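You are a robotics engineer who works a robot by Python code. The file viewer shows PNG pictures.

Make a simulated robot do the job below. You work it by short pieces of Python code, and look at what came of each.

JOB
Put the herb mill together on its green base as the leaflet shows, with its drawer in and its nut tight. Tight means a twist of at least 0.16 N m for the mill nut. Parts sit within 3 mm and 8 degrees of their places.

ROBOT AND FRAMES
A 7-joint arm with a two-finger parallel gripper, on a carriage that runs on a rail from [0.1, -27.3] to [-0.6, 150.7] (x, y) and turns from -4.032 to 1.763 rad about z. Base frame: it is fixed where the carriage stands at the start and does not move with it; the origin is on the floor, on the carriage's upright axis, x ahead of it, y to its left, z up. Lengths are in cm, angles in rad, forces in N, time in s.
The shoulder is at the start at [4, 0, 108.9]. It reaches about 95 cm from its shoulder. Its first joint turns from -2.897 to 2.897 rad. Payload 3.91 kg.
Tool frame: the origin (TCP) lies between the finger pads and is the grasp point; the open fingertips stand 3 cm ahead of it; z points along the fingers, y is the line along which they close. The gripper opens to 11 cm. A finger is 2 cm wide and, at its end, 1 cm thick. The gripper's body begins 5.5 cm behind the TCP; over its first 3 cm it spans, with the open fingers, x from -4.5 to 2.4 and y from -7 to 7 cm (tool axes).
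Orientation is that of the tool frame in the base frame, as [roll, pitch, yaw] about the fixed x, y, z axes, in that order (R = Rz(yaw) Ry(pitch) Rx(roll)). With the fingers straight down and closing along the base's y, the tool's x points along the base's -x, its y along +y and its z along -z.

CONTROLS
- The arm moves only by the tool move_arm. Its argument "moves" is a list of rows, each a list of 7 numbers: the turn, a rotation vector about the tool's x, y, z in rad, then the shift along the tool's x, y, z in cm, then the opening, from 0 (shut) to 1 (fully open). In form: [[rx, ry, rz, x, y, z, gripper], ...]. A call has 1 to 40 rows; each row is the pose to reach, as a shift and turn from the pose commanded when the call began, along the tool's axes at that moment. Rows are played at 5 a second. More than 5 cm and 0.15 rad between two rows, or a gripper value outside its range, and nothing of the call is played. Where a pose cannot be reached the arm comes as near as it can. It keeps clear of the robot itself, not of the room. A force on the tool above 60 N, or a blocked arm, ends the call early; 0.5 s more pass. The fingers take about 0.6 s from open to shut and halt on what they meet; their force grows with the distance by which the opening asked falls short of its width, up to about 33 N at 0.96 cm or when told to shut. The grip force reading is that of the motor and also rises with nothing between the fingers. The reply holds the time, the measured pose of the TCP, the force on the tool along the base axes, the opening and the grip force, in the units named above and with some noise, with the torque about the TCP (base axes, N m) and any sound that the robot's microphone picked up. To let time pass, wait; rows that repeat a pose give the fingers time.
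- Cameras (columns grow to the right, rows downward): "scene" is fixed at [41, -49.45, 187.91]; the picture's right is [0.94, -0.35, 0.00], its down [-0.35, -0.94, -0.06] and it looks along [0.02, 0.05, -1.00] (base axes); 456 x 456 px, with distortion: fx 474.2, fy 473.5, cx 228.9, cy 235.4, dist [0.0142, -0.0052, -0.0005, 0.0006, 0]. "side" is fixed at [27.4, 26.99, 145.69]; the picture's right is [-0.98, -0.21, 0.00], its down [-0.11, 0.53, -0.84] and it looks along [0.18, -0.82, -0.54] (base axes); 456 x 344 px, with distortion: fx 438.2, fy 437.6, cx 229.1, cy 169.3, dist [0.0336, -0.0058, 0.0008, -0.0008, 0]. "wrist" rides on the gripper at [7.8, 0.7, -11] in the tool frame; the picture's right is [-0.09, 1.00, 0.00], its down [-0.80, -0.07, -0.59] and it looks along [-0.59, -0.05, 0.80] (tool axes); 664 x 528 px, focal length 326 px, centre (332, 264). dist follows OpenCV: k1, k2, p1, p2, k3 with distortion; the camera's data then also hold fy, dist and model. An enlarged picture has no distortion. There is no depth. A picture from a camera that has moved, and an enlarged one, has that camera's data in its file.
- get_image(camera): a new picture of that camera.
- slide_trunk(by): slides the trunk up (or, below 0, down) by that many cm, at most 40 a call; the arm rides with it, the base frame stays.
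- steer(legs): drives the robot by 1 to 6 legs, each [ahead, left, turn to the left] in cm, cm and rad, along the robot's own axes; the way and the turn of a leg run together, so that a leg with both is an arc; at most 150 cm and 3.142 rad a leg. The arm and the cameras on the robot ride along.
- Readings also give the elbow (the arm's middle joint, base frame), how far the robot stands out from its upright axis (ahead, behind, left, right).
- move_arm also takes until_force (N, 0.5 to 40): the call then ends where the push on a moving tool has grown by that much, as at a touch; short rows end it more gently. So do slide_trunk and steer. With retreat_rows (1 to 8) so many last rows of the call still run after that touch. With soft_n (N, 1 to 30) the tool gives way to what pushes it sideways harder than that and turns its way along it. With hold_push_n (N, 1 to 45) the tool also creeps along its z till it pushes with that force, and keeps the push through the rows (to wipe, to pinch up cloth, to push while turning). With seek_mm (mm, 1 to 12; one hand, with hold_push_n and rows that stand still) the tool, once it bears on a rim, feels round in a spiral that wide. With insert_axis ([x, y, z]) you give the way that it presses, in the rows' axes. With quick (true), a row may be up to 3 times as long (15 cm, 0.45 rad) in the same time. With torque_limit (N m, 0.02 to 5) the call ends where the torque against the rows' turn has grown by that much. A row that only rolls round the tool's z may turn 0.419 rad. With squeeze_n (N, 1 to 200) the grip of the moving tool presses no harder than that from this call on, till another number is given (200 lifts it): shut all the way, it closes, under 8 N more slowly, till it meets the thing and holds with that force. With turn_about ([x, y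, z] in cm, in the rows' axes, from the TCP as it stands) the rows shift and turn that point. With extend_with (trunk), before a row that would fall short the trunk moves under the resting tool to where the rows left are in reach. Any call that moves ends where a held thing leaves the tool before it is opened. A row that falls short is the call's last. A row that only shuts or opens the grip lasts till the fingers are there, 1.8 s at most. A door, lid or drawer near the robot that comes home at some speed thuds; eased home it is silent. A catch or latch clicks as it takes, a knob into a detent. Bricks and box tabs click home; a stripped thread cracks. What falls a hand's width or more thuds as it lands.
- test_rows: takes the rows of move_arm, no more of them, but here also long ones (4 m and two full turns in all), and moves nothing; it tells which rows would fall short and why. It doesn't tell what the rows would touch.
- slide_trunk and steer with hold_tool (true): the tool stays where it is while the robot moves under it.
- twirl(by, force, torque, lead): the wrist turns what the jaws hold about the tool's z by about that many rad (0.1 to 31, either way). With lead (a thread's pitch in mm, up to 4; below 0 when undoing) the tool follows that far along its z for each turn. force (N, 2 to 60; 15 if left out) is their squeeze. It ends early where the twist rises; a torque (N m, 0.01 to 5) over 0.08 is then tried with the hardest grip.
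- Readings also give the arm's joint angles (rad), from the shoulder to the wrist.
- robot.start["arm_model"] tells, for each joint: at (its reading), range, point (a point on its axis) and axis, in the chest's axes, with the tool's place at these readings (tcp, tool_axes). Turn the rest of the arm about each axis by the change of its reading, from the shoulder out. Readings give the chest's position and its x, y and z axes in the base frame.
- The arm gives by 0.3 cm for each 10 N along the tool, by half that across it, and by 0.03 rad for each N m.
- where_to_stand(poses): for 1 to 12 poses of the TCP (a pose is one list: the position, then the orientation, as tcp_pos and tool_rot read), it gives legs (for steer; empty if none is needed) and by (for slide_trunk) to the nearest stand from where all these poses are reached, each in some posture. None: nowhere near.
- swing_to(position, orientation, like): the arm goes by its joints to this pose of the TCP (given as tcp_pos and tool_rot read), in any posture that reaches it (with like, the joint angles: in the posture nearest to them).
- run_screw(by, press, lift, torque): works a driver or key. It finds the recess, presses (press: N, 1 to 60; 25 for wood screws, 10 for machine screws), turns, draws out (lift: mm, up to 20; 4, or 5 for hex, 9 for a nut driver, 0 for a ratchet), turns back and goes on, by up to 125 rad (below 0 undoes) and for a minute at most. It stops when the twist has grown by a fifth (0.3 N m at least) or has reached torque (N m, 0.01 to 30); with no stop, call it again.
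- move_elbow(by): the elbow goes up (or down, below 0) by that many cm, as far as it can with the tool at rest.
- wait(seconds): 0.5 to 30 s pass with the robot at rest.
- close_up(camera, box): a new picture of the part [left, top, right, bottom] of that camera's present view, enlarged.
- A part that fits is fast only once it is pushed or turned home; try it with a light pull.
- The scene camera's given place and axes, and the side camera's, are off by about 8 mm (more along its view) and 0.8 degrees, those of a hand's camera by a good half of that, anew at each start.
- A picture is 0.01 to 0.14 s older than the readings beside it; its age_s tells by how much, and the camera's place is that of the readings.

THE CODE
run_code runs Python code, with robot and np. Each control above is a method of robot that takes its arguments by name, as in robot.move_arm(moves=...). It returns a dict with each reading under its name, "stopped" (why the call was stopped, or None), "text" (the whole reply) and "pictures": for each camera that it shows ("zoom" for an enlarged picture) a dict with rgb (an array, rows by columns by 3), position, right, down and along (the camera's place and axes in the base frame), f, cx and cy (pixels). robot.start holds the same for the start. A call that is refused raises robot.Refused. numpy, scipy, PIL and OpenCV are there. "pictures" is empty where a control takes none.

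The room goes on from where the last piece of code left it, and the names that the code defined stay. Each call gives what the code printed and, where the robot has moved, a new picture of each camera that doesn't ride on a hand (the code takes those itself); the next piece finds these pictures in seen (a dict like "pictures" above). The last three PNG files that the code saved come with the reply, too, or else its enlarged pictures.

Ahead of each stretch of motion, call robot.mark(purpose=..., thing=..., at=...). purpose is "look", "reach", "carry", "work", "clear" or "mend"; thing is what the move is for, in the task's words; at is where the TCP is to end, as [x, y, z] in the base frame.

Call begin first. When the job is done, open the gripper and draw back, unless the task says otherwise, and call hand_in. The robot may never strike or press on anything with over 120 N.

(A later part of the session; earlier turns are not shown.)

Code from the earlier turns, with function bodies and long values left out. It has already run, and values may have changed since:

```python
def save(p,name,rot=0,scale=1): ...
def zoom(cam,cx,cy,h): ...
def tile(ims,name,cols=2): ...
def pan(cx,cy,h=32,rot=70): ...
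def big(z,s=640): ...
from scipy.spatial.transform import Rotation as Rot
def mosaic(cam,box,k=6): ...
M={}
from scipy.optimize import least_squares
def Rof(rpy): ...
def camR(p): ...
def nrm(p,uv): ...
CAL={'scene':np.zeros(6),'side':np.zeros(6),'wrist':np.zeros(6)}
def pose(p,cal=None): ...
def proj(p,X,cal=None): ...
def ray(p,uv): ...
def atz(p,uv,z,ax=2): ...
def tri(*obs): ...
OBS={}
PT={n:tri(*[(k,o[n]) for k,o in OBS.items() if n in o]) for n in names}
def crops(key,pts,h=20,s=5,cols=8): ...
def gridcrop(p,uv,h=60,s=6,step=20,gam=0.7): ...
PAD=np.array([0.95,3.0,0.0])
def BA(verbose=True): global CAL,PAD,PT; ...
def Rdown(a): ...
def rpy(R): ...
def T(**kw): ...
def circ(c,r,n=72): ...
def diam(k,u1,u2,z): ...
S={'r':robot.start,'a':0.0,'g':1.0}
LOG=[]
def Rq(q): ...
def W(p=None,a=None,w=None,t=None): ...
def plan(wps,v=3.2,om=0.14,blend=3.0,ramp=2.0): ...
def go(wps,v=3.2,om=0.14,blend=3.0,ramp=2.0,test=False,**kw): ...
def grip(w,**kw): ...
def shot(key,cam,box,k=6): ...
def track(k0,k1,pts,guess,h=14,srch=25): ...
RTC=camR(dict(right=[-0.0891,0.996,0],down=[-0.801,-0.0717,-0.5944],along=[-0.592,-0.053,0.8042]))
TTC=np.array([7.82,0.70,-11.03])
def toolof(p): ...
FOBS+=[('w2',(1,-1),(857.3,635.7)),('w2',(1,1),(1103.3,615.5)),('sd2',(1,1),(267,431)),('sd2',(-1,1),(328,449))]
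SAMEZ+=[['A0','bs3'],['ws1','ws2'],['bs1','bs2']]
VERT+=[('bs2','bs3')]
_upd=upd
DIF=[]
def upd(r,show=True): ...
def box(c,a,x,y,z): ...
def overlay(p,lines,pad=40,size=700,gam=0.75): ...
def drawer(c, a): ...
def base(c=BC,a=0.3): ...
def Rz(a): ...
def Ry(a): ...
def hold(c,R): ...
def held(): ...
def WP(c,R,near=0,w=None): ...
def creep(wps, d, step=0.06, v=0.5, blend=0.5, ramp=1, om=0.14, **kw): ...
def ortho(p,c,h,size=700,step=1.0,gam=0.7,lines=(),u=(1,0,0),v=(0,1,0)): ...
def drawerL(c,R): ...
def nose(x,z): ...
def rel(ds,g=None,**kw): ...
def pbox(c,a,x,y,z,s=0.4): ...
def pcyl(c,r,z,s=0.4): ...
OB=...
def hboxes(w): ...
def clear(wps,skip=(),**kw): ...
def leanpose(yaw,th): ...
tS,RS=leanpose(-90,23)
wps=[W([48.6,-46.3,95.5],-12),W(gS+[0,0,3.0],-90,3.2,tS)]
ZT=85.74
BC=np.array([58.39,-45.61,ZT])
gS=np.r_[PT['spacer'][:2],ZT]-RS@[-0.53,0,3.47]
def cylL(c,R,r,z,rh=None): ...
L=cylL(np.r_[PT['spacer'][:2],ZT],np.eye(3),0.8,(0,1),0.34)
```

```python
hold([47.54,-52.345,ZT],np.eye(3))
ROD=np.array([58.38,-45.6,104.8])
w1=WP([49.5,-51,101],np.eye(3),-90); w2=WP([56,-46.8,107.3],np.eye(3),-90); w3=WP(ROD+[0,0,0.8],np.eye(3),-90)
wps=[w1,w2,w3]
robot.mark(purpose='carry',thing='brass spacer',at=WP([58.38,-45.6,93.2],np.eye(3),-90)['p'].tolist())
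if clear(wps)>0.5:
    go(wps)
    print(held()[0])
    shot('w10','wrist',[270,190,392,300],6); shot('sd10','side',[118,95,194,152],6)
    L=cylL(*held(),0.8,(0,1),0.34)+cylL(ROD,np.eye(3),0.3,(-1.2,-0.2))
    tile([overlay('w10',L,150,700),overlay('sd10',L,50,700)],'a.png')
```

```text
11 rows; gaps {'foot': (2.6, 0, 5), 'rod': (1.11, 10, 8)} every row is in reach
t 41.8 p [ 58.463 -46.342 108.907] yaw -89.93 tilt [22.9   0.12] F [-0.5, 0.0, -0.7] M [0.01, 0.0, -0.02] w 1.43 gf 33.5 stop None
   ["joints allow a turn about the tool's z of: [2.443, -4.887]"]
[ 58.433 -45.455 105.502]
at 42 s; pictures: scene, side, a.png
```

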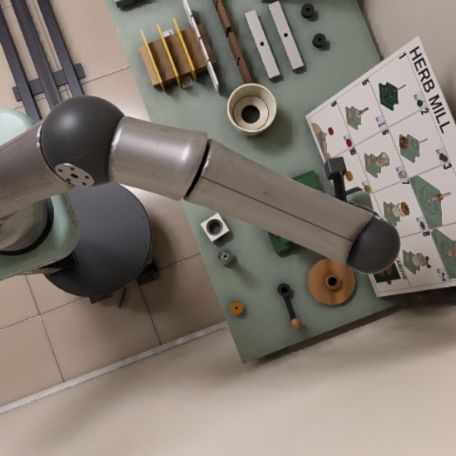

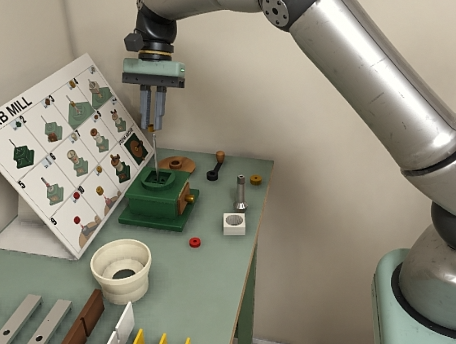

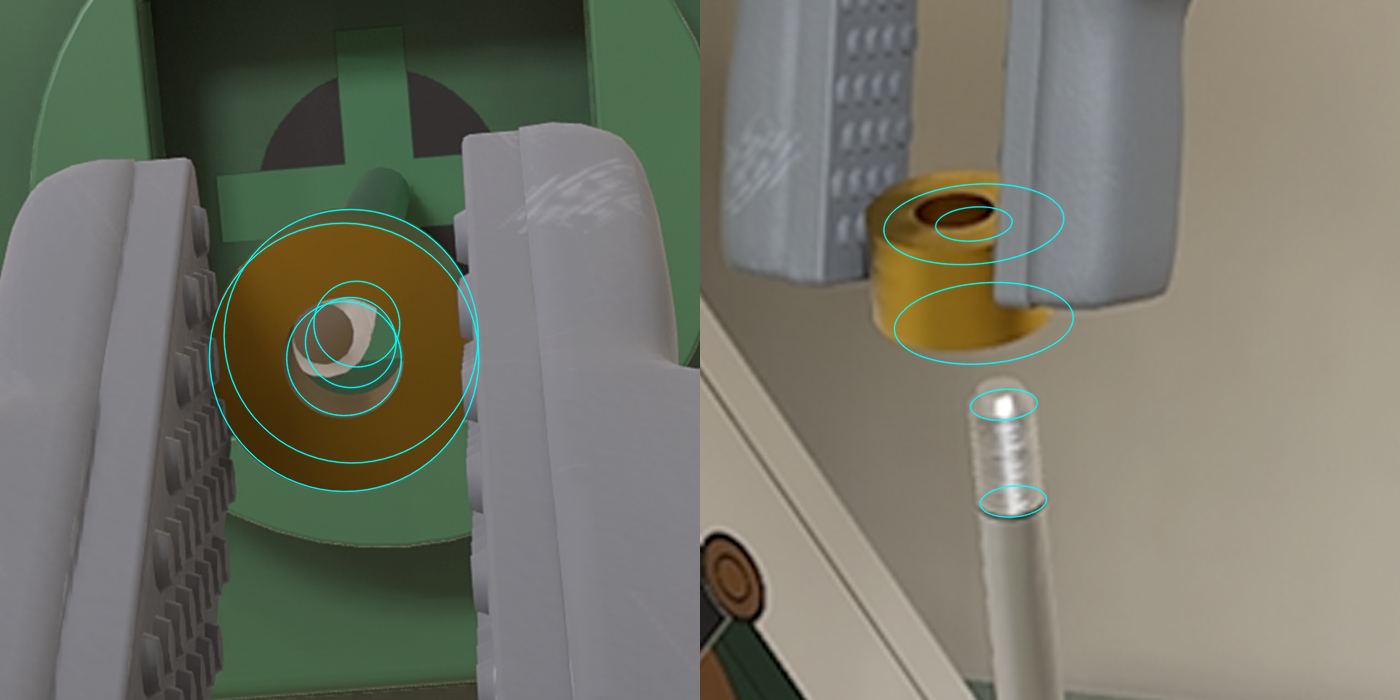

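```python
print(S['r']['text']); print(S['R']@DIF[-1][:3])
AM=robot.start['arm_model']
def fk(r):
    q=np.array(r['joint angles'])-AM['at']; p=np.array(AM['tcp']); R=np.array(AM['tool_axes']).T
    for i in range(6,-1,-1):
        a=np.array(AM['axis'][i]); Q=Rot.from_rotvec(a/np.linalg.norm(a)*q[i]).as_matrix(); o=np.array(AM['point'][i]); p=o+Q@(p-o); R=Q@R
    C=np.array(r['chest axes']).T; return np.array(r['chest position'])+C@p,C@R
import re
for l in LOG:
    raw=np.array(eval(re.search(r'tcp_pos: (.*)',l['text']).group(1)))
    print(l['time'],np.array(l['tcp_pos']),'raw-',raw-l['tcp_pos'],'fk-',fk(l)[0]-l['tcp_pos'],l['chest position'])
shot('w10b','wrist',[180,120,480,330],4)
tile([gridcrop('w10',(365,380),80,5,20),overlay('w10b',[np.array([PT[n] for n in('P1','P2','P3','P4','P1')]),circ([58.39,-45.61,94.31],3.6)],100,800)],'a.png')
```

```text
time: 41.8
tcp_pos: [58.58, -46.3, 108.84]
tool_rot: [-3.14, -0.4, 1.571]
ft_force: [-0.5, 0.0, -0.7]
moment: [0.01, 0.0, -0.02]
grip_width: 1.43
grip_force: 33.5
joint angles: [0.124, 0.724, -0.602, 1.271, 0.7, 1.541, 0.794]
elbow: [31.11, -32.03, 135.12]
joints allow a turn about the tool's z of: [2.443, -4.887]
trunk travel left (down, up): [-53.4, 5.6]
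robot x, y, heading: [0.09, -26.63, -0.0]
stands out: [64.1, 20.9, 198.2, 34.5]
chest position: [0.04, -26.41, 108.95]
chest axes: [[1.0, 0.0008, 0.0], [-0.0008, 1.0, 0.0], [0.0, 0.0, 1.0]]
[ 0.117  0.042 -0.067]
0.0 [ 32.95 -25.54 121.95] raw- [0. 0. 0.] fk- [-0.074  0.043 -0.121] [-0.02, -0.02, 108.86]
6.0 [ 32.83 -24.99 121.77] raw- [0. 0. 0.] fk- [ 0.197 -0.112  0.152] [0.21, -26.43, 108.88]
11.5 [ 48.63 -23.93  98.09] raw- [0. 0. 0.] fk- [-0.051  0.043  0.035] [0.13, -26.43, 108.97]
11.5 [ 48.535 -23.964  98.106] raw- [ 0.095  0.034 -0.016] fk- [0.045 0.077 0.019] [0.13, -26.43, 108.97]
13.1 [ 48.703 -23.819  89.962] raw- [0.117 0.079 0.068] fk- [0.162 0.141 0.006] [0.13, -26.44, 108.97]
13.7 [ 48.698 -23.819  89.929] raw- [0.112 0.079 0.061] fk- [ 0.105  0.194 -0.016] [0.13, -26.44, 108.96]
19.2 [ 41.986 -44.853  99.379] raw- [0.034 0.063 0.011] fk- [0.009 0.022 0.126] [0.15, -26.44, 108.93]
22.8 [ 42.645 -45.625  92.204] raw- [ 0.045  0.015 -0.094] fk- [ 0.077  0.239 -0.009] [0.1, -26.35, 109.03]
23.8 [ 42.753 -45.621  91.984] raw- [ 0.087  0.161 -0.134] fk- [0.129 0.247 0.039] [0.12, -26.34, 109.03]
24.7 [ 42.624 -45.582  92.159] raw- [ 0.096  0.162 -0.119] fk- [ 0.098  0.193 -0.005] [0.11, -26.35, 109.03]
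29.4 [ 49.151 -45.58   91.788] raw- [ 0.009 -0.07  -0.158] fk- [0.026 0.104 0.109] [0.1, -26.35, 109.03]
33.2 [ 51.196 -45.797  91.942] raw- [-0.096  0.237 -0.142] fk- [0.036 0.319 0.122] [0.1, -26.35, 109.03]
33.8 [ 51.204 -45.808  91.941] raw- [-0.104  0.238 -0.141] fk- [0.012 0.342 0.123] [0.1, -26.35, 109.03]
37.1 [ 47.585 -53.145  92.197] raw- [0.005 0.155 0.123] fk- [0.045 0.074 0.105] [0.15, -26.58, 109.06]
38.5 [ 47.571 -53.226  89.146] raw- [-0.001  0.186 -0.046] fk- [0.101 0.038 0.023] [0.15, -26.58, 109.07]
39.1 [ 47.567 -53.234  89.145] raw- [ 0.003  0.174 -0.045] fk- [0.141 0.027 0.105] [0.15, -26.59, 109.06]
41.8 [ 58.463 -46.342 108.907] raw- [ 0.117  0.042 -0.067] fk- [0.056 0.044 0.071] [0.04, -26.41, 108.95]
at 42 s; pictures: a.png
```

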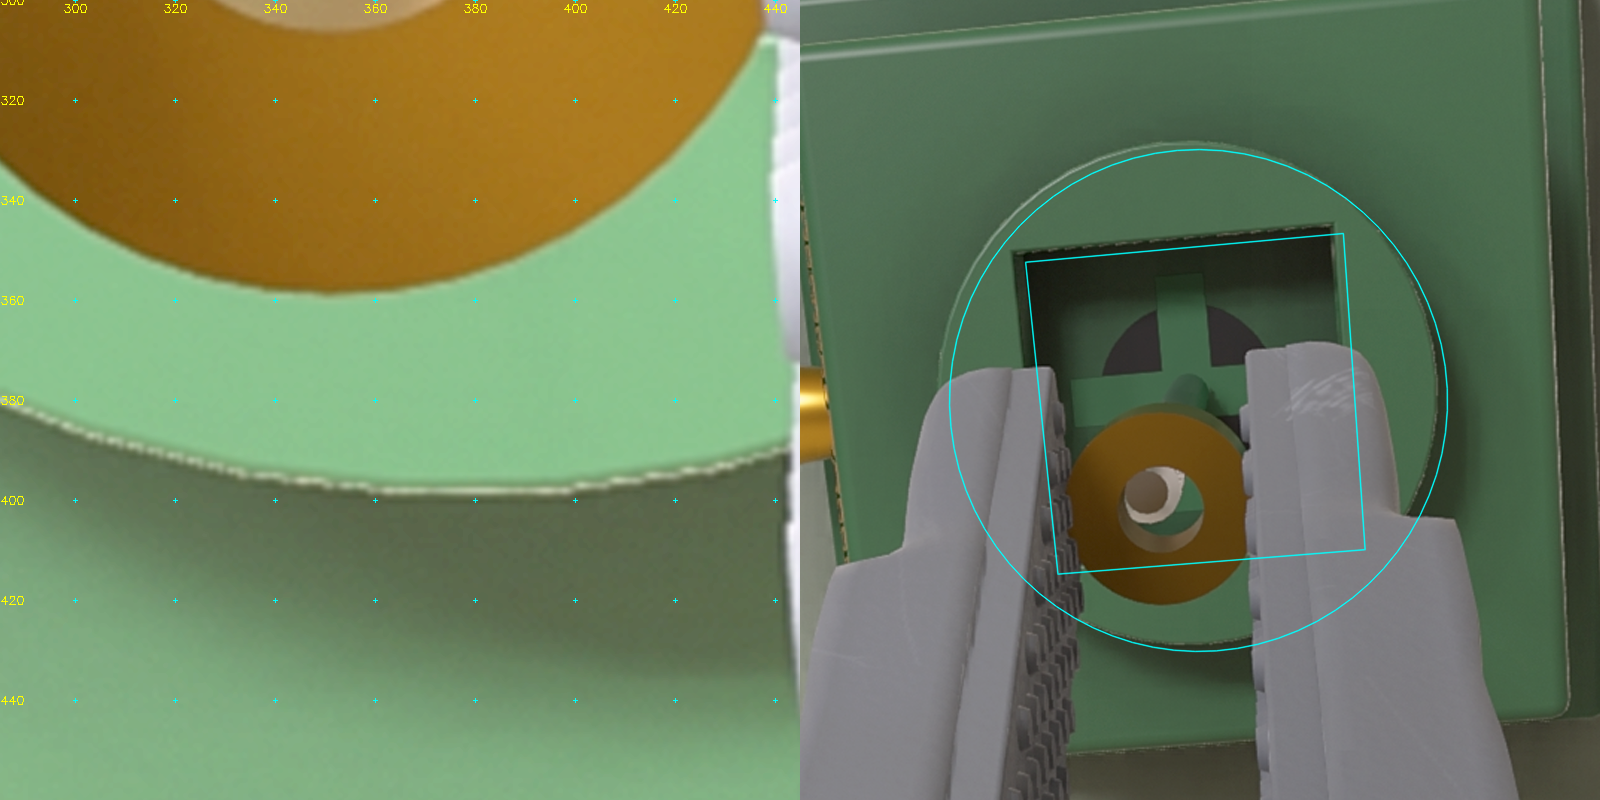

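```python
CH=np.mean([l['chest position'] for l in LOG[1:]],0); print(CH)
def rawof(l): return np.array(eval(re.search(r'tcp_pos: (.*)',l['text']).group(1))),Rof(eval(re.search(r'tool_rot: (.*)',l['text']).group(1)))
def fuse(l,pic,start=False):
    l2=dict(l); l2['chest position']=np.array([0,0,108.92]) if start else np.array([0.12,-26.44,108.96+(5.6-l['trunk travel left (down, up)'][1])])
    pf,Rf=fk(l2); pr,Rr=rawof(l); pc,Rc=toolof(pic)
    return (2*pf+pr+pc)/4,Rot.from_matrix([Rf,Rr,Rc]).mean([2,1,1]).as_matrix()
def setcam(p,t,R):
    p['tcp']=t.copy();p['R']=R.copy()
    if p['cam']=='wrist':
        p.setdefault('orig',{k:p[k] for k in('position','right','down','along')})
        C=R@RTC; p.update(position=t+R@TTC,right=C[:,0],down=C[:,1],along=C[:,2])
byt={l['time']:l for l in LOG}
GR={0.0:['w0','sd0','sc0'],6.0:['w1'],11.5:['w2','sd2'],19.2:['w4','sd4'],37.1:['w8'],39.1:['w9','sd9'],41.8:['w10','w10b','sd10']}
for tt,ks in GR.items():
    t_,R_=fuse(byt[tt],M[ks[0]].get('orig',M[ks[0]]),tt==0); print(tt,t_-M[ks[0]]['tcp'],Rot.from_matrix(R_@M[ks[0]]['R'].T).as_rotvec()*1000)
    for k in ks: setcam(M[k],t_,R_); M[k]['grp']=tt
def upd(r,show=True):
    p=robot.get_image(camera='wrist')['pictures']['wrist']; p['cam']='wrist'; t,R=fuse(r,p); setcam(p,t,R); S['img']=p
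    r=dict(r); r['tcp_pos']=t.tolist(); r['tool_rot']=rpy(R); r['text']='\n'.join(l for l in r['text'].split('\n') if not l.startswith('joints allow') and l!=r['stopped']); return _upd(r,show)
def shot(key,cam,box,k=6):
    p=mosaic(cam,box,k); p['w']=S['r']['grip_width']; p['grp']=S['r']['time']; setcam(p,S['p'],S['R']); M[key]=p; return p
upd(S['r'])
tile([gridcrop('w10',(350,265),70,5,20),gridcrop('w10b',(630,340),175,2,20),gridcrop('sd10',(205,215),50,7,10),gridcrop('sd9',(225,175),50,7,10)],'a.png')
print([proj(M['w10b'],PT[n]) for n in('P1','P2')])
```

```text
[  0.125 -26.429 109.   ]
0.0 [ 0.041  0.032 -0.016] [ 1.134 -0.684 -0.868]
6.0 [0.02  0.085 0.019] [-0.308  0.025 -0.835]
11.5 [0.041 0.042 0.001] [-1.412 -0.066 -1.194]
19.2 [-0.002  0.027  0.081] [-0.255  0.1   -0.466]
37.1 [0.009 0.146 0.033] [ 1.696  1.429 -0.524]
39.1 [ 0.056  0.132 -0.009] [-0.509  0.356 -0.406]
41.8 [0.097 0.017 0.024] [ 0.362 -0.947 -0.721]
t 41.8 p [ 58.561 -46.324 108.931] yaw -89.96 tilt [22.93  0.06] F [-0.5, 0.0, -0.7] M [0.01, 0.0, -0.02] w 1.43 gf 33.5 stop None
[array([497.938, 290.575]), array([710.812, 271.177])]
at 42 s; pictures: a.png
```

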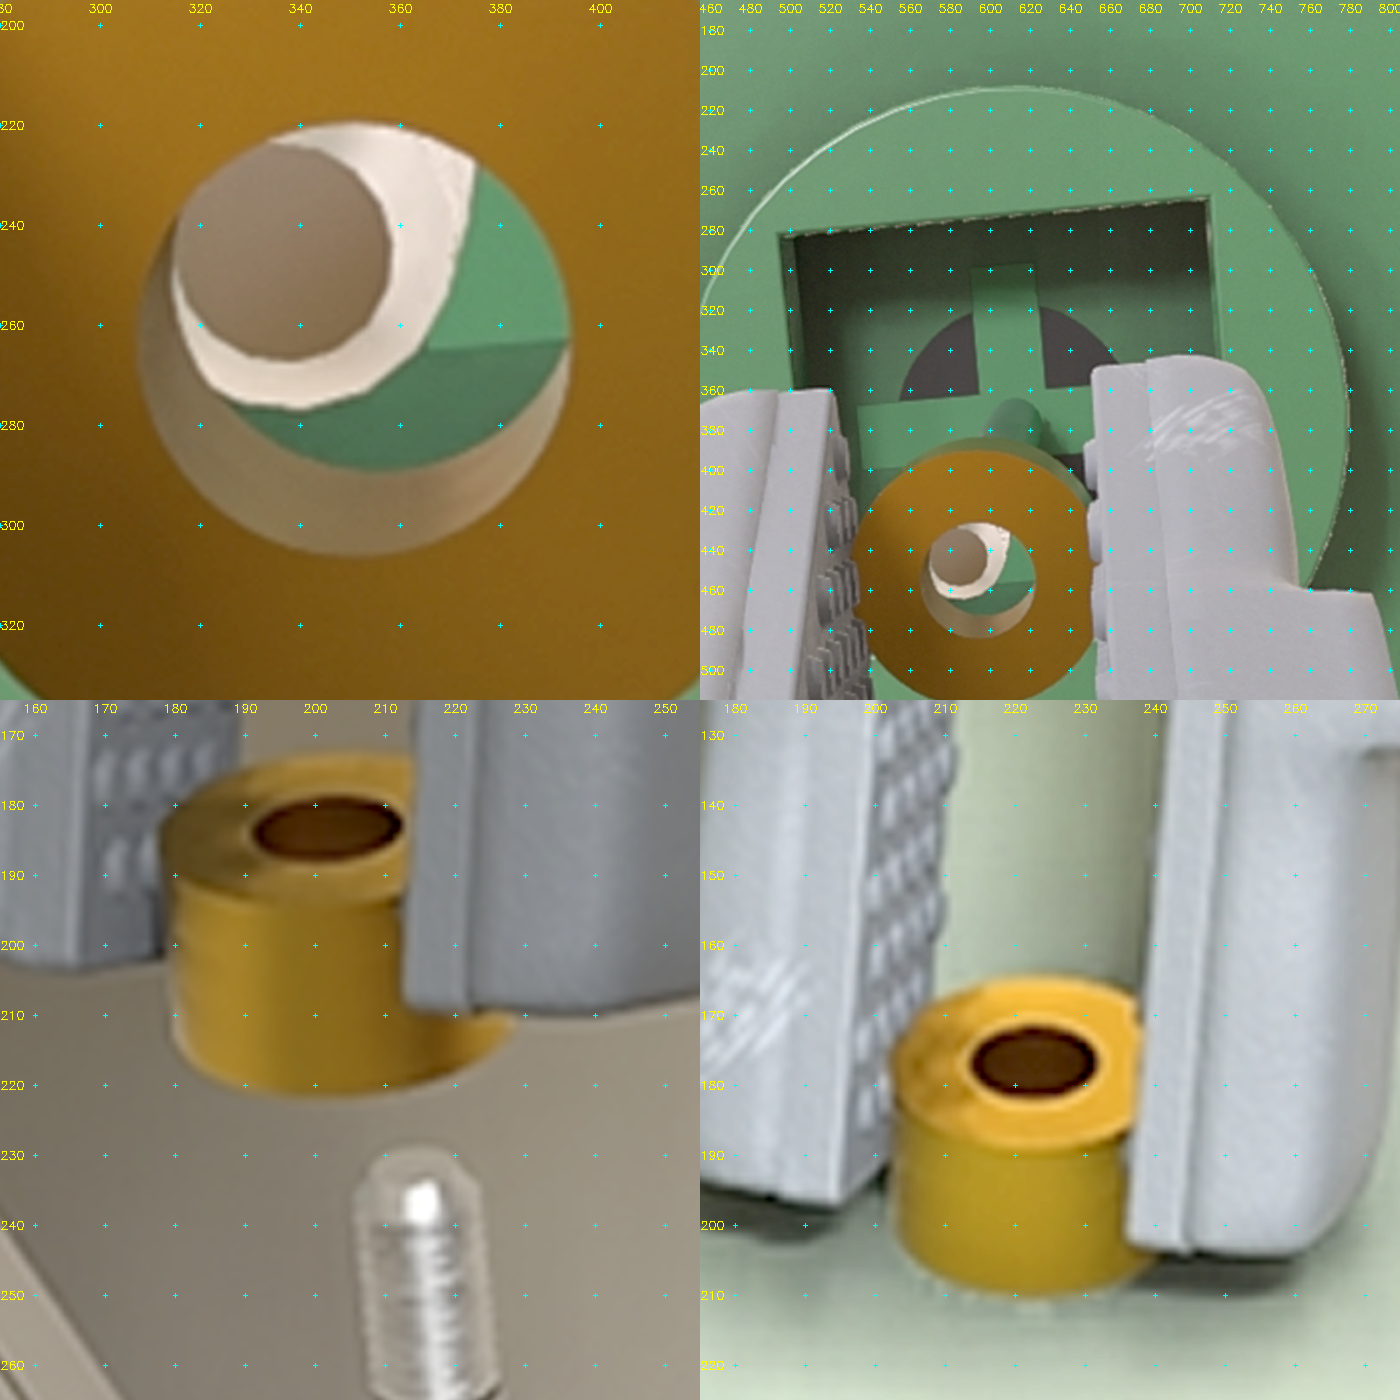

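```python
OBS['w10']=dict(rod=(336.7,245.3),sp10=(350.7,263)); OBS['sd10']=dict(rod=(214.3,231.5),sp10=(201.7,183.3))
OBS['w9']=dict(sp9=(350.7,263)); OBS['sd9']=dict(sp9=(222.7,176.7)); OBS['w10b']=dict(P1=(493.5,281),P2=(709.5,262))
OBS['w1'].pop('tc',None); OBS['sc0']['rod']=(956.5,730.5)
GO={}
def gpose(p,go_):
    g=go_.get(p.get('grp'))
    if g is None: return p['tcp'],p['R']
    return p['tcp']+g[:3],Rot.from_rotvec(g[3:]).as_matrix()@p['R']
def pose(p,cal=None):
    cal=cal or CAL; d=cal[p['cam']]
    if p['cam']=='wrist':
        t,Rt=gpose(p,cal.get('go',GO)); R=Rt@RTC; o=t+Rt@TTC
    else: R=camR(p); o=np.array(p['position'])
    return o+R@d[:3], R@Rot.from_rotvec(d[3:]).as_matrix()
def BA(verbose=True):
    global PT,CAL,PAD,GO
    names=sorted(n for n in {n for o in OBS.values() for n in o} if sum(n in o for o in OBS.values())>=2)
    gs=sorted({M[k]['grp'] for k in OBS if M[k]['cam']=='wrist'}); n0=21+6*len(gs)
    for n in names:
        if n not in PT: PT[n]=tri(*[(k,o[n]) for k,o in OBS.items() if n in o])
    def unpack(x): return {'scene':x[:6],'side':x[6:12],'wrist':x[12:18],'go':dict(zip(gs,x[21:n0].reshape(-1,6)))},x[18:21],dict(zip(names,x[n0:].reshape(-1,3)))
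    def res(x,lab=None):
        cal,pad,P=unpack(x); r=[]
        for c,s in(('scene',1),('side',1),('wrist',0.55)): r+=list(cal[c]/(s*np.array([.5,.5,.8,.009,.009,.009])))
        for g in gs: r+=list(cal['go'][g]/([.05]*3+[.0012]*3))
        r+=list((pad-[0.98,3,0.06])/[.05,.05,.05])
        for k,o in OBS.items():
            ns=[n for n in o if n in P]
            if not ns: continue
            X=np.array([P[n] for n in ns]); p=M[k]; e=proj(p,X,cal)-np.array([o[n] for n in ns])
            sg=np.array([1.5 if n in('tc','lid','crank','P1','P2','P3','P4') else 0.7 for n in ns]); r+=list((e/sg[:,None]).ravel())
            if lab is not None: lab+= [(k,n,e_/s_) for n,e_,s_ in zip(ns,e,sg)]
        for k,(sx,sy),uv in FOBS:
            p=M[k]; t,R=gpose(p,cal['go']); X=t+R@np.array([sx*pad[0],sy*(p['w']/2+pad[2]),pad[1]])
            e=(proj(p,X,cal)-uv)/1.5; r+=list(e)
            if lab is not None: lab.append((k,(sx,sy),e))
        for g in SAMEZ:
            for n in g[1:]: r.append((P[n][2]-P[g[0]][2])/(0.08 if n=='tc' else 0.02))
        for a,b in VERT: r+=list((P[a][:2]-P[b][:2])/0.02)
        r+=list((P['rod'][:2]-np.mean([P[n][:2] for n in('P1','P2','P3','P4')],0))/0.02)
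        return np.array(r)
    x0=np.concatenate([CAL['scene'],CAL['side'],CAL['wrist'],PAD]+[GO.get(g,np.zeros(6)) for g in gs]+[PT[n] for n in names])
    s=least_squares(res,x0,loss='soft_l1',f_scale=2.5,x_scale='jac')
    CAL,PAD,P=unpack(s.x); GO=CAL.pop('go'); PT.update(P)
    lab=[];rr=res(s.x,lab); print('rms',np.sqrt(np.mean(rr**2)),'pad',PAD)
    for c in CAL: print(c,CAL[c][:3],np.degrees(CAL[c][3:]))
    for g in gs: print(g,GO[g][:3],GO[g][3:]*1000)
    if verbose: print({n:PT[n].round(3).tolist() for n in names})
    print([(k,n,e.round(1)) for k,n,e in lab if np.abs(e).max()>2])
SAMEZ.append(['spacer','sp9'])
BA()
print('bottom hole',atz(M['w10'],(355,250.5),PT['sp10'][2]-1.0))
```

```text
rms 0.4336794490770094 pad [0.988 2.997 0.086]
scene [ 0.016  0.094 -0.213] [-0.574  0.472  0.375]
side [ 0.071  0.019 -0.361] [ 0.305 -0.001 -0.231]
wrist [ 0.184  0.084 -0.593] [ 0.581 -0.026 -0.018]
0.0 [ 0.001  0.009 -0.013] [-0.285  0.121  0.505]
6.0 [-0.008  0.    -0.015] [-0.072  0.544  0.503]
11.5 [-0.001 -0.01   0.035] [ 0.018 -0.197  0.215]
19.2 [ 0.017  0.029 -0.018] [ 0.038 -0.252 -0.321]
37.1 [-0.042  0.005  0.029] [ 0.621 -0.21  -0.597]
39.1 [ 0.014 -0.021  0.002] [-0.025 -0.017 -0.007]
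41.8 [ 0.018 -0.011 -0.019] [-0.794  0.169  0.016]
{'A': [38.591, -41.051, 88.215], 'A0': [38.587, -41.042, 86.029], 'B': [42.883, -40.113, 88.204], 'B0': [42.887, -40.108, 86.033], 'C': [43.823, -44.409, 88.213], 'D': [39.521, -45.341, 88.214], 'P1': [56.078, -43.291, 94.593], 'P2': [60.621, -43.273, 94.593], 'P3': [60.639, -47.818, 94.591], 'P4': [56.103, -47.834, 94.592], 'bs1': [59.227, -17.447, 90.69], 'bs2': [58.272, -17.445, 90.691], 'bs3': [58.277, -17.441, 86.031], 'crank': [50.296, -60.242, 87.465], 'lid': [60.399, -62.188, 87.94], 'nut': [39.5, -60.281, 87.63], 'pin': [46.743, -10.817, 86.569], 'rod': [58.361, -45.559, 105.021], 'sp10': [58.58, -45.491, 106.813], 'sp9': [47.636, -52.28, 87.028], 'spacer': [47.617, -52.261, 87.023], 'spindle': [41.135, -49.286, 94.88], 'tc': [36.532, -71.986, 85.973], 'washer': [47.877, -36.197, 86.811], 'ws1': [52.335, -15.379, 91.687], 'ws2': [51.969, -15.384, 91.686], 'ys': [44.758, -11.011, 91.659]}
[]
bottom hole [ 58.568 -45.519 105.813]
at 42 s; pictures: none, as the robot has not moved
```

```python
ZT=86.03; BC=np.array([58.36,-45.555,ZT]); ROD=PT['rod'].copy()
for n in OB: OB[n]=OB[n]+[0,0.04,0.26]
zs=np.cumsum([0.1,0.15,0.15,0.15,0.15,0.15,0.15,0.2,0.25,0.3,0.4]+[0.49]*19+[0.35,0.25,0.15,0.1]); print(len(zs),zs[-1])
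rel([[-0.21*min(1,(i+1)/2),-0.05*min(1,(i+1)/2),-z] for i,z in enumerate(zs)],until_force=6)
shot('w11','wrist',[240,150,430,340],4); shot('sd11','side',[118,120,200,200],6)
tile([big(M['w11'],700),big(M['sd11'],700)],'a.png')
```

```text
34 12.310000000000002
t 48.9 p [ 58.339 -46.452  96.756] yaw -89.99 tilt [23.04 -0.11] F [1.8, 3.1, 0.2] M [0.08, -0.03, -0.04] w 1.43 gf 33.3 stop None
at 49 s; pictures: scene, side, a.png
```

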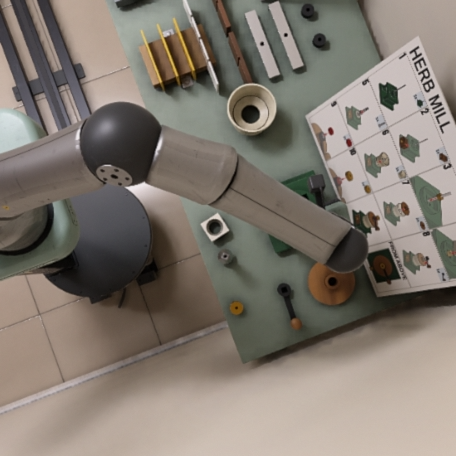

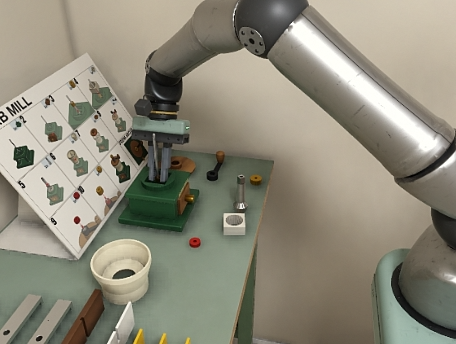

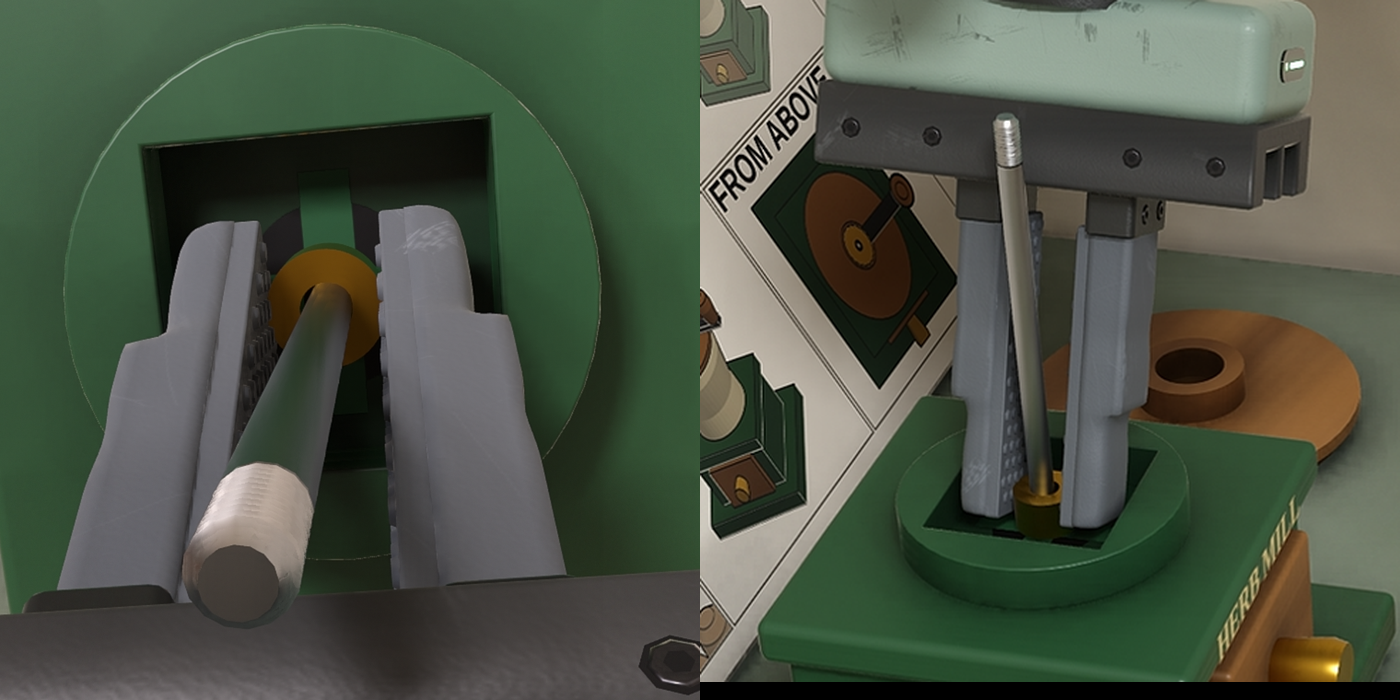

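```python
BURR=np.mean([PT[n] for n in 'ABCD'],0); print(BURR)
th=np.radians(18); u_=np.array([np.sin(th),0,-np.cos(th)]); h_=np.array([np.cos(th),0,np.sin(th)])
tB,RB=leanpose(12.3,18); gB=BURR-RB@(np.array([-1,0,3])+1.35*h_+1.15*u_); print(gB,tB)
OB['boss']=np.vstack([circ([58.36,-45.555,94.6],3.6),pbox(BC,0,(-2.27,2.27),(-2.27,2.27),(93.4,94.6))]); P_=OB['boss']; OB['boss']=P_[np.abs(P_[:,:2]-BC[:2]).max(1)>2.26]
robot.mark(purpose='clear',thing='brass spacer',at=[58.3,-50,101])
grip(2.0)
wps=[W(S['p']+[0,-0.7,2.6],-90,2.0,tS),W([58.3,-50.3,101],-90,2.0,tS),W([52,-49.5,101.5],-70,3,leanpose(-70,18)[0]),W(gB+[1.5,0,9.5],0,5.6,leanpose(0,18)[0]),W(gB+[0,0,3.0],12.3,5.6,tB)]
clear(wps,blend=2)
```

```text
[ 41.205 -42.728  88.211]
[ 42.5   -42.446  90.224] [-3.835 17.587]
t 49.7 p [ 58.212 -46.522  96.728] yaw -90.00 tilt [23.01 -0.04] F [-0.8, -0.7, 0.0] M [0.03, 0.01, -0.02] w 2.08 gf 0.0 stop None
   ['mean force: [1.25, 0.76, 0.4]']
18 rows; gaps {'body': (0.86, 0, 8), 'rod': (0.55, 0, 5), 'boss': (0.02, 0, 8), 'spindle': (1.59, 17, 9), 'burr': (1.95, 17, 8)} every row is in reach
at 50 s; pictures: scene, side
```

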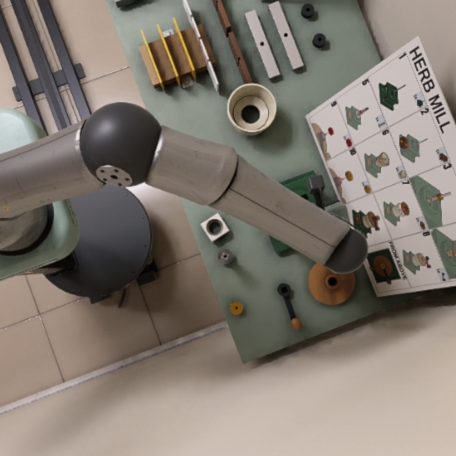

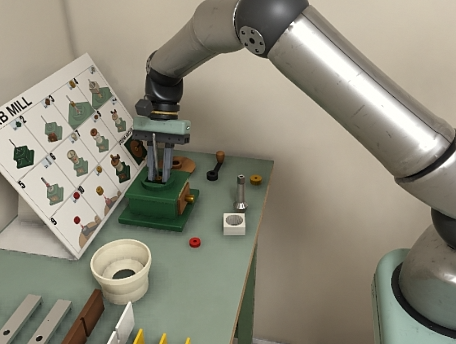

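```python
def clear(wps,skip=(),extra=None,**kw):
    rows,Q=plan(wps,**kw); best={}
    Q0=np.vstack([np.r_[S['p'],S['a'],S['t'],S['g']],Q]); ts=np.arange(0.5,len(Q)+0.01,0.25)
    for i in ts:
        q=np.array([np.interp(i,np.arange(len(Q0)),Q0[:,j]) for j in range(7)])
        B=hboxes(max(q[6]*11,S['r']['grip_width'] if S['g']==0 else 0)); R=Rq(q)
        if extra is not None: B=np.concatenate([B,np.array(extra,float)])
        for n,P in OB.items():
            if n in skip: continue
            Y=(P-q[:3])@R; d=np.linalg.norm(np.maximum(0,np.maximum(B[None,:,:,0]-Y[:,None],Y[:,None]-B[None,:,:,1])),axis=2)
            if d.min()<best.get(n,(3,))[0]: best[n]=(round(float(d.min()),2),float(i),int(d.min(0).argmin()))
    print(len(rows),'rows; gaps',best,robot.test_rows(moves=rows)['text'])
    return min([b[0] for b in best.values()]+[3])
wps=[W(S['p']+[0.1,-0.7,2.8],-90,2.0,tS),W([58.3,-51.5,102],-90,2.3,tS),W([52,-50.5,102],-70,3,leanpose(-70,18)[0]),W(gB+[1.0,0.3,9.5],5,5.6,leanpose(5,18)[0]),W(gB+[0,0,3.0],12.3,5.6,tB)]
if clear(wps,skip=('boss',),blend=2,v=2.6,ramp=3)>0.45:
    robot.mark(purpose='reach',thing='burr ring',at=gB.tolist())
    go(wps,blend=2,v=2.6,ramp=3)
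    shot('w12','wrist',[130,60,530,340],3); shot('sd12','side',[118,120,260,250],6)
    LB=box(np.r_[BURR[:2],0],12.33,(-2.197,2.197),(-2.197,2.197),(ZT,88.21))
    tile([overlay('w12',LB,150,700),overlay('sd12',cylL([58.36,-45.555,93.4],np.eye(3),0.8,(0,1)),80,700)],'a.png')
```

```text
21 rows; gaps {'body': (0.35, 0.5, 8), 'rod': (0.56, 0.5, 6), 'spindle': (1.59, 21.0, 9), 'burr': (1.95, 21.0, 8)} every row is in reach
at 50 s; pictures: scene, side
```

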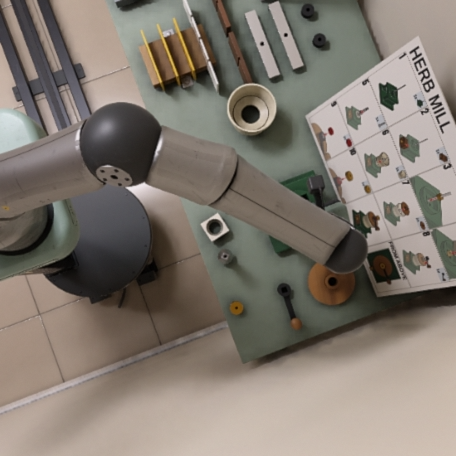

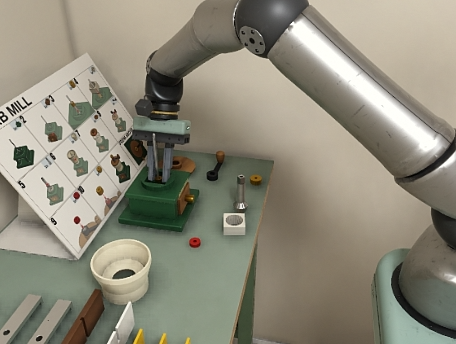

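```python
robot.mark(purpose='reach',thing='burr ring',at=gB.tolist())
go(wps,blend=2,v=2.6,ramp=3)
shot('w12','wrist',[130,60,530,340],3); shot('sd12','side',[118,120,260,250],6)
LB=box(np.r_[BURR[:2],0],12.33,(-2.197,2.197),(-2.197,2.197),(ZT,88.21))
tile([overlay('w12',LB,150,700),overlay('sd12',cylL([58.36,-45.555,93.4],np.eye(3),0.8,(0,1)),80,700)],'a.png')
clear([W(gB,12.3,5.4,tB)],v=1.2)
```

```text
t 54.3 p [ 42.551 -42.396  93.268] yaw 12.48 tilt [-3.69 17.81] F [0.4, 0.4, -0.1] M [-0.02, -0.01, 0.01] w 5.55 gf 0.1 stop None
5 rows; gaps {'spindle': (1.13, 3.75, 8), 'burr': (0.49, 4.75, 8)} every row is in reach
at 54 s; pictures: scene, side, a.png
```

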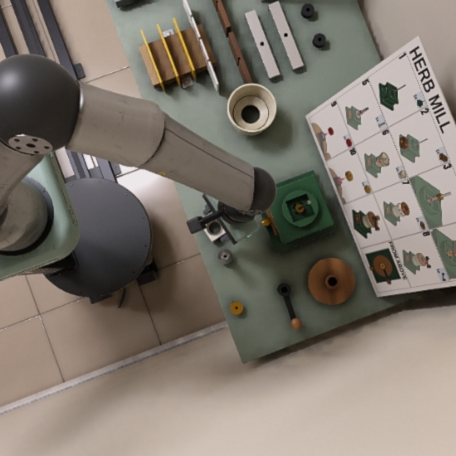

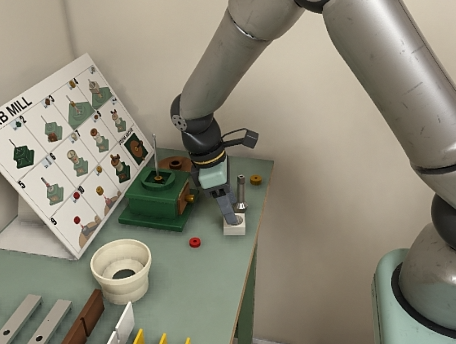

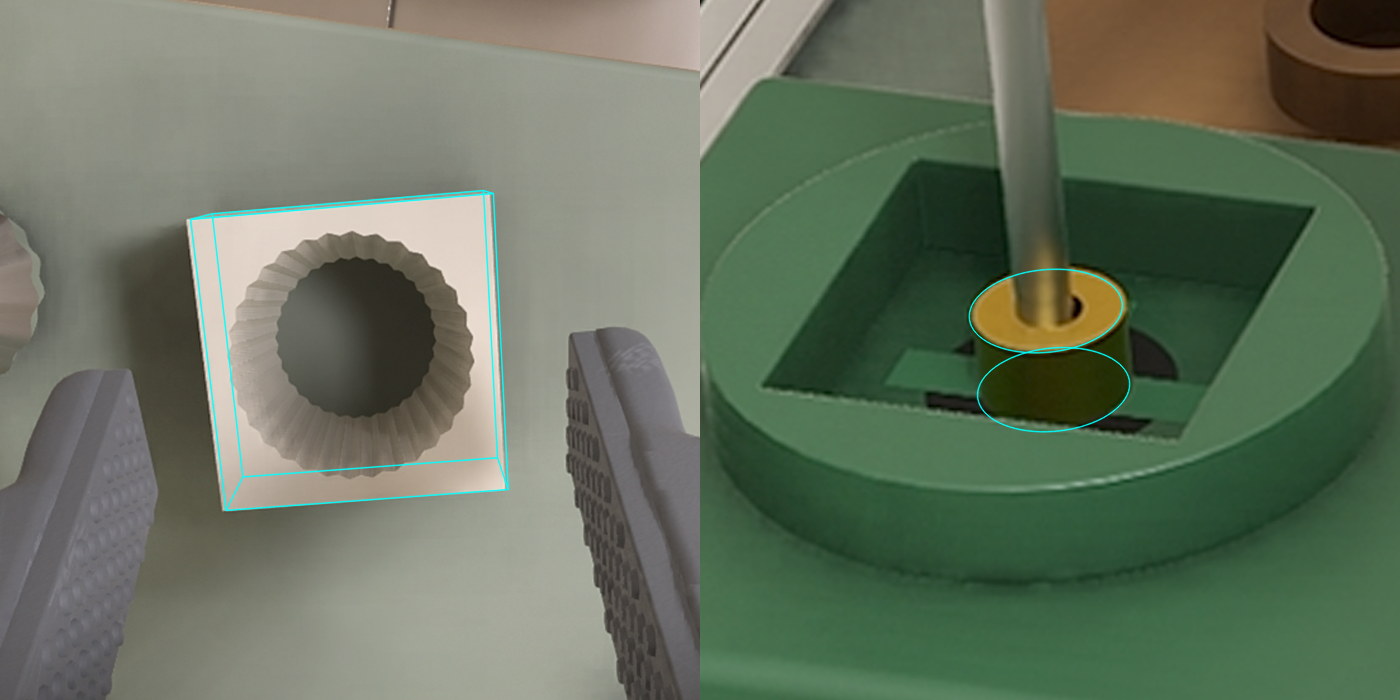

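```python
go([W(gB+[0,-0.03,0],12.3,5.4,tB)],v=1.2)
if np.linalg.norm(S['p']-gB)<0.2: grip(0)
shot('w13','wrist',[230,150,430,340],4)
tile([overlay('w13',LB,100,800)],'a.png',1)
print(proj(M['w13'],[PT[n] for n in 'ABCD']))
```

```text
t 55.7 p [ 42.516 -42.552  90.122] yaw 12.43 tilt [-3.78 17.48] F [0.1, -1.3, 0.9] M [0.05, 0.0, -0.01] w 5.55 gf 0.0 stop None
t 56.6 p [ 42.522 -42.489  90.137] yaw 12.32 tilt [-4.09 17.57] F [-0.6, 0.2, 0.0] M [0.0, -0.02, 0.02] w 4.35 gf 33.2 stop None
   ['mean force: [-0.02, -0.03, 0.02]']
[[568.266  77.563]
 [584.683 445.926]
 [233.203 470.884]
 [186.221 109.885]]
at 57 s; pictures: scene, side, a.png
```

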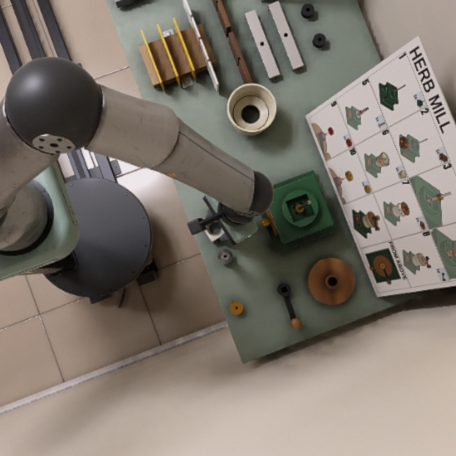

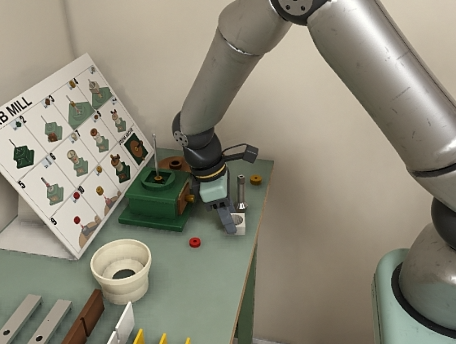

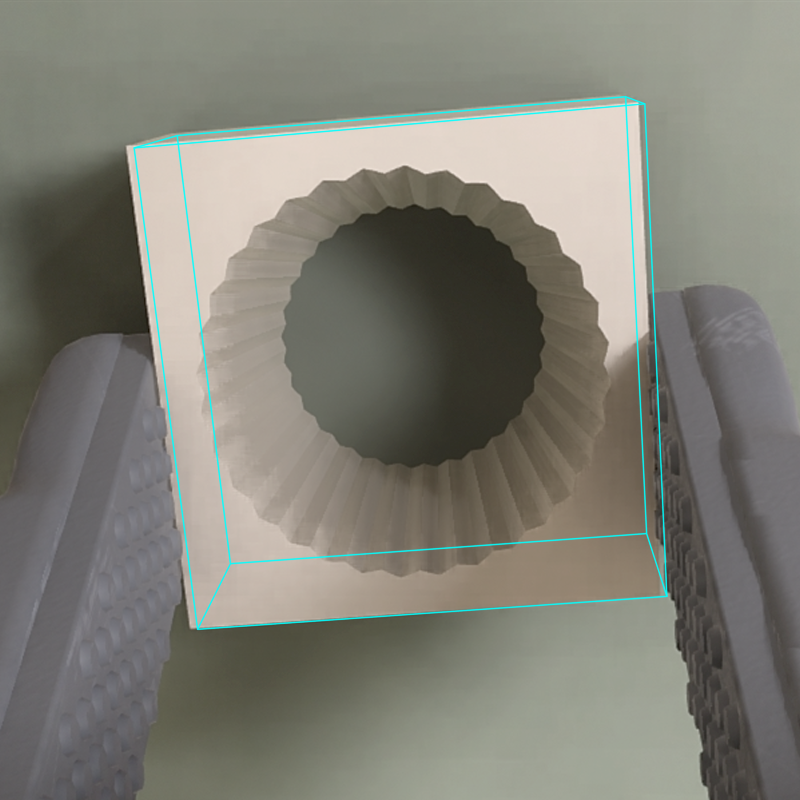

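```python
hold([41.21,-42.79,ZT],Rz(12.33)); OB.pop('burr')
RP=Rz(0.22)
wps=[WP([42.5,-42.6,97],Rz(9)),WP([52,-44.6,107.5],Rz(2)),WP([58.36,-45.555,106.5],RP)]
robot.mark(purpose='carry',thing='burr ring',at=WP([58.36,-45.555,93.6],RP)['p'].tolist())
ex=[((-2.3,2.8),(-2.2,2.2),(1.6,5.1))]
if clear(wps,extra=ex)>0.4:
    go(wps); print(held()[0])
    shot('w14','wrist',[230,150,430,340],4); shot('sd14','side',[118,95,200,200],6)
    def ringL(c,R): return [l@R.T+c for l in box(np.zeros(3),0,(-2.197,2.197),(-2.197,2.197),(0,2.18))]
    PK=[np.array([PT[n] for n in('P1','P2','P3','P4','P1')])]
    L=ringL(*held())+cylL(ROD,np.eye(3),0.19,(0,))+cylL([58.36,-45.555,93.4],np.eye(3),0.8,(1,))
    tile([overlay('w14',L,60,700),overlay('sd14',L[:-1],50,700)],'a.png')
```

```text
12 rows; gaps {'spindle': (1.58, 0.5, 8), 'rod': (0.29, 10.75, 11)} every row is in reach
at 57 s; pictures: scene, side
```

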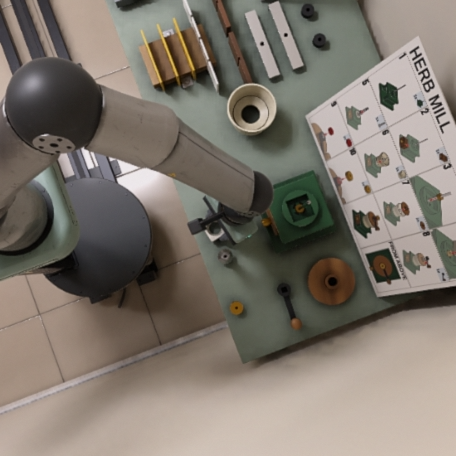

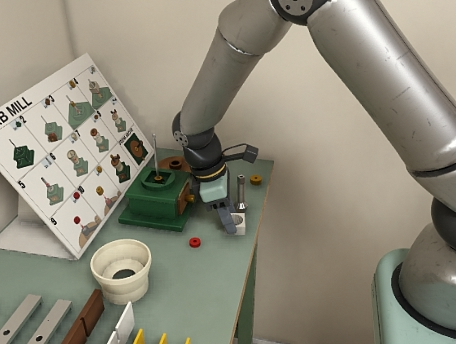

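```python
go(wps); print(held()[0])
shot('w14','wrist',[230,150,430,340],4); shot('sd14','side',[118,95,200,200],6)
def ringL(c,R): return [l@R.T+c for l in box(np.zeros(3),0,(-2.197,2.197),(-2.197,2.197),(0,2.18))]
PK=[np.array([PT[n] for n in('P1','P2','P3','P4','P1')])]
L=ringL(*held())+cylL(ROD,np.eye(3),0.19,(0,))+cylL([58.36,-45.555,93.4],np.eye(3),0.8,(1,))
tile([overlay('w14',L,60,700),overlay('sd14',L[:-1],50,700)],'a.png')
```

```text
t 59.4 p [ 59.686 -45.599 110.517] yaw 0.18 tilt [-0.16 18.15] F [0.6, -0.4, -1.4] M [0.02, -0.01, -0.01] w 4.35 gf 33.2 stop None
[ 58.332 -45.607 106.413]
at 59 s; pictures: scene, side, a.png
```

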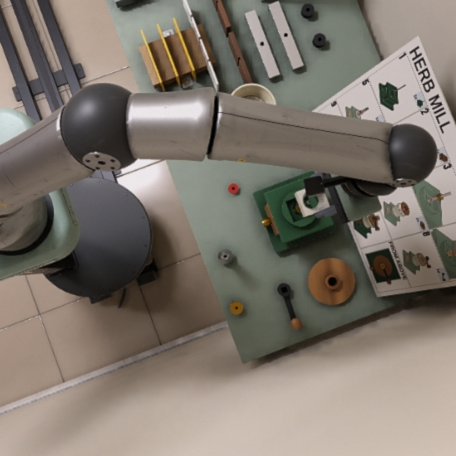

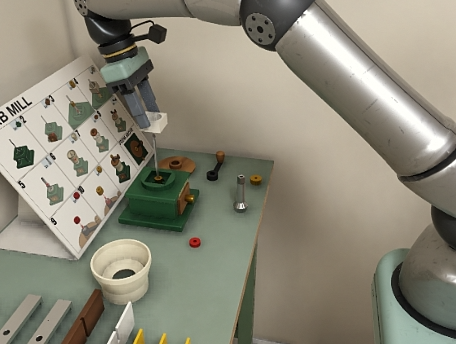

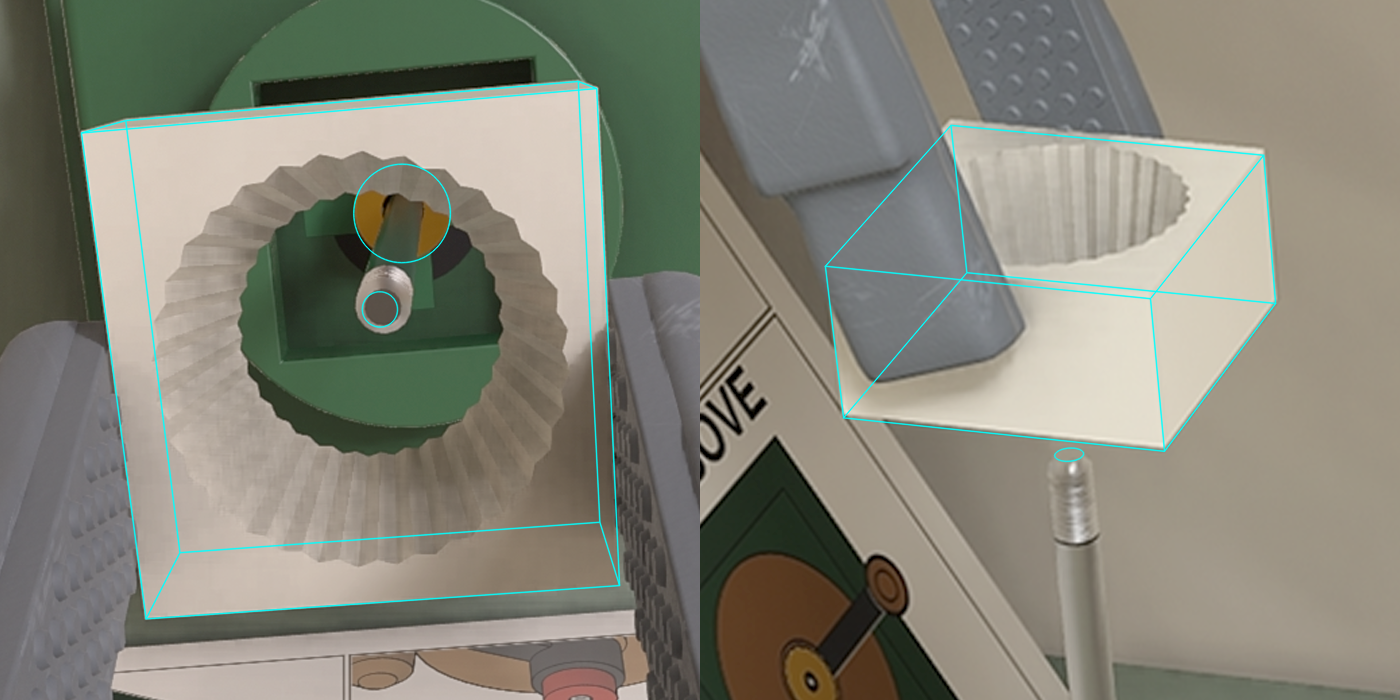

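```python
wps=[WP([58.38,-45.54,95.0],RP)]
if clear(wps,v=1.8,skip=('boss',))>0.3:
    go(wps,v=1.8); print(held()[0])
    shot('w15','wrist',[210,120,450,340],4); shot('sd15','side',[118,125,200,200],6)
    L=ringL(*held())+cylL(ROD,np.eye(3),0.19,(0,))+PK+[circ([58.36,-45.555,94.6],3.6)]
    tile([overlay('w15',L,20,800),overlay('sd15',L[:6]+L[7:],30,800)],'a.png')
```

```text
9 rows; gaps {'rod': (0.49, 9.0, 0), 'body': (2.47, 9.0, 5)} every row is in reach
t 61.7 p [ 59.721 -45.512  99.318] yaw 0.06 tilt [-0.41 17.66] F [0.9, 0.0, 0.3] M [-0.01, -0.01, 0.01] w 4.35 gf 32.8 stop None
[ 58.403 -45.539  95.202]
at 62 s; pictures: scene, side, a.png
```

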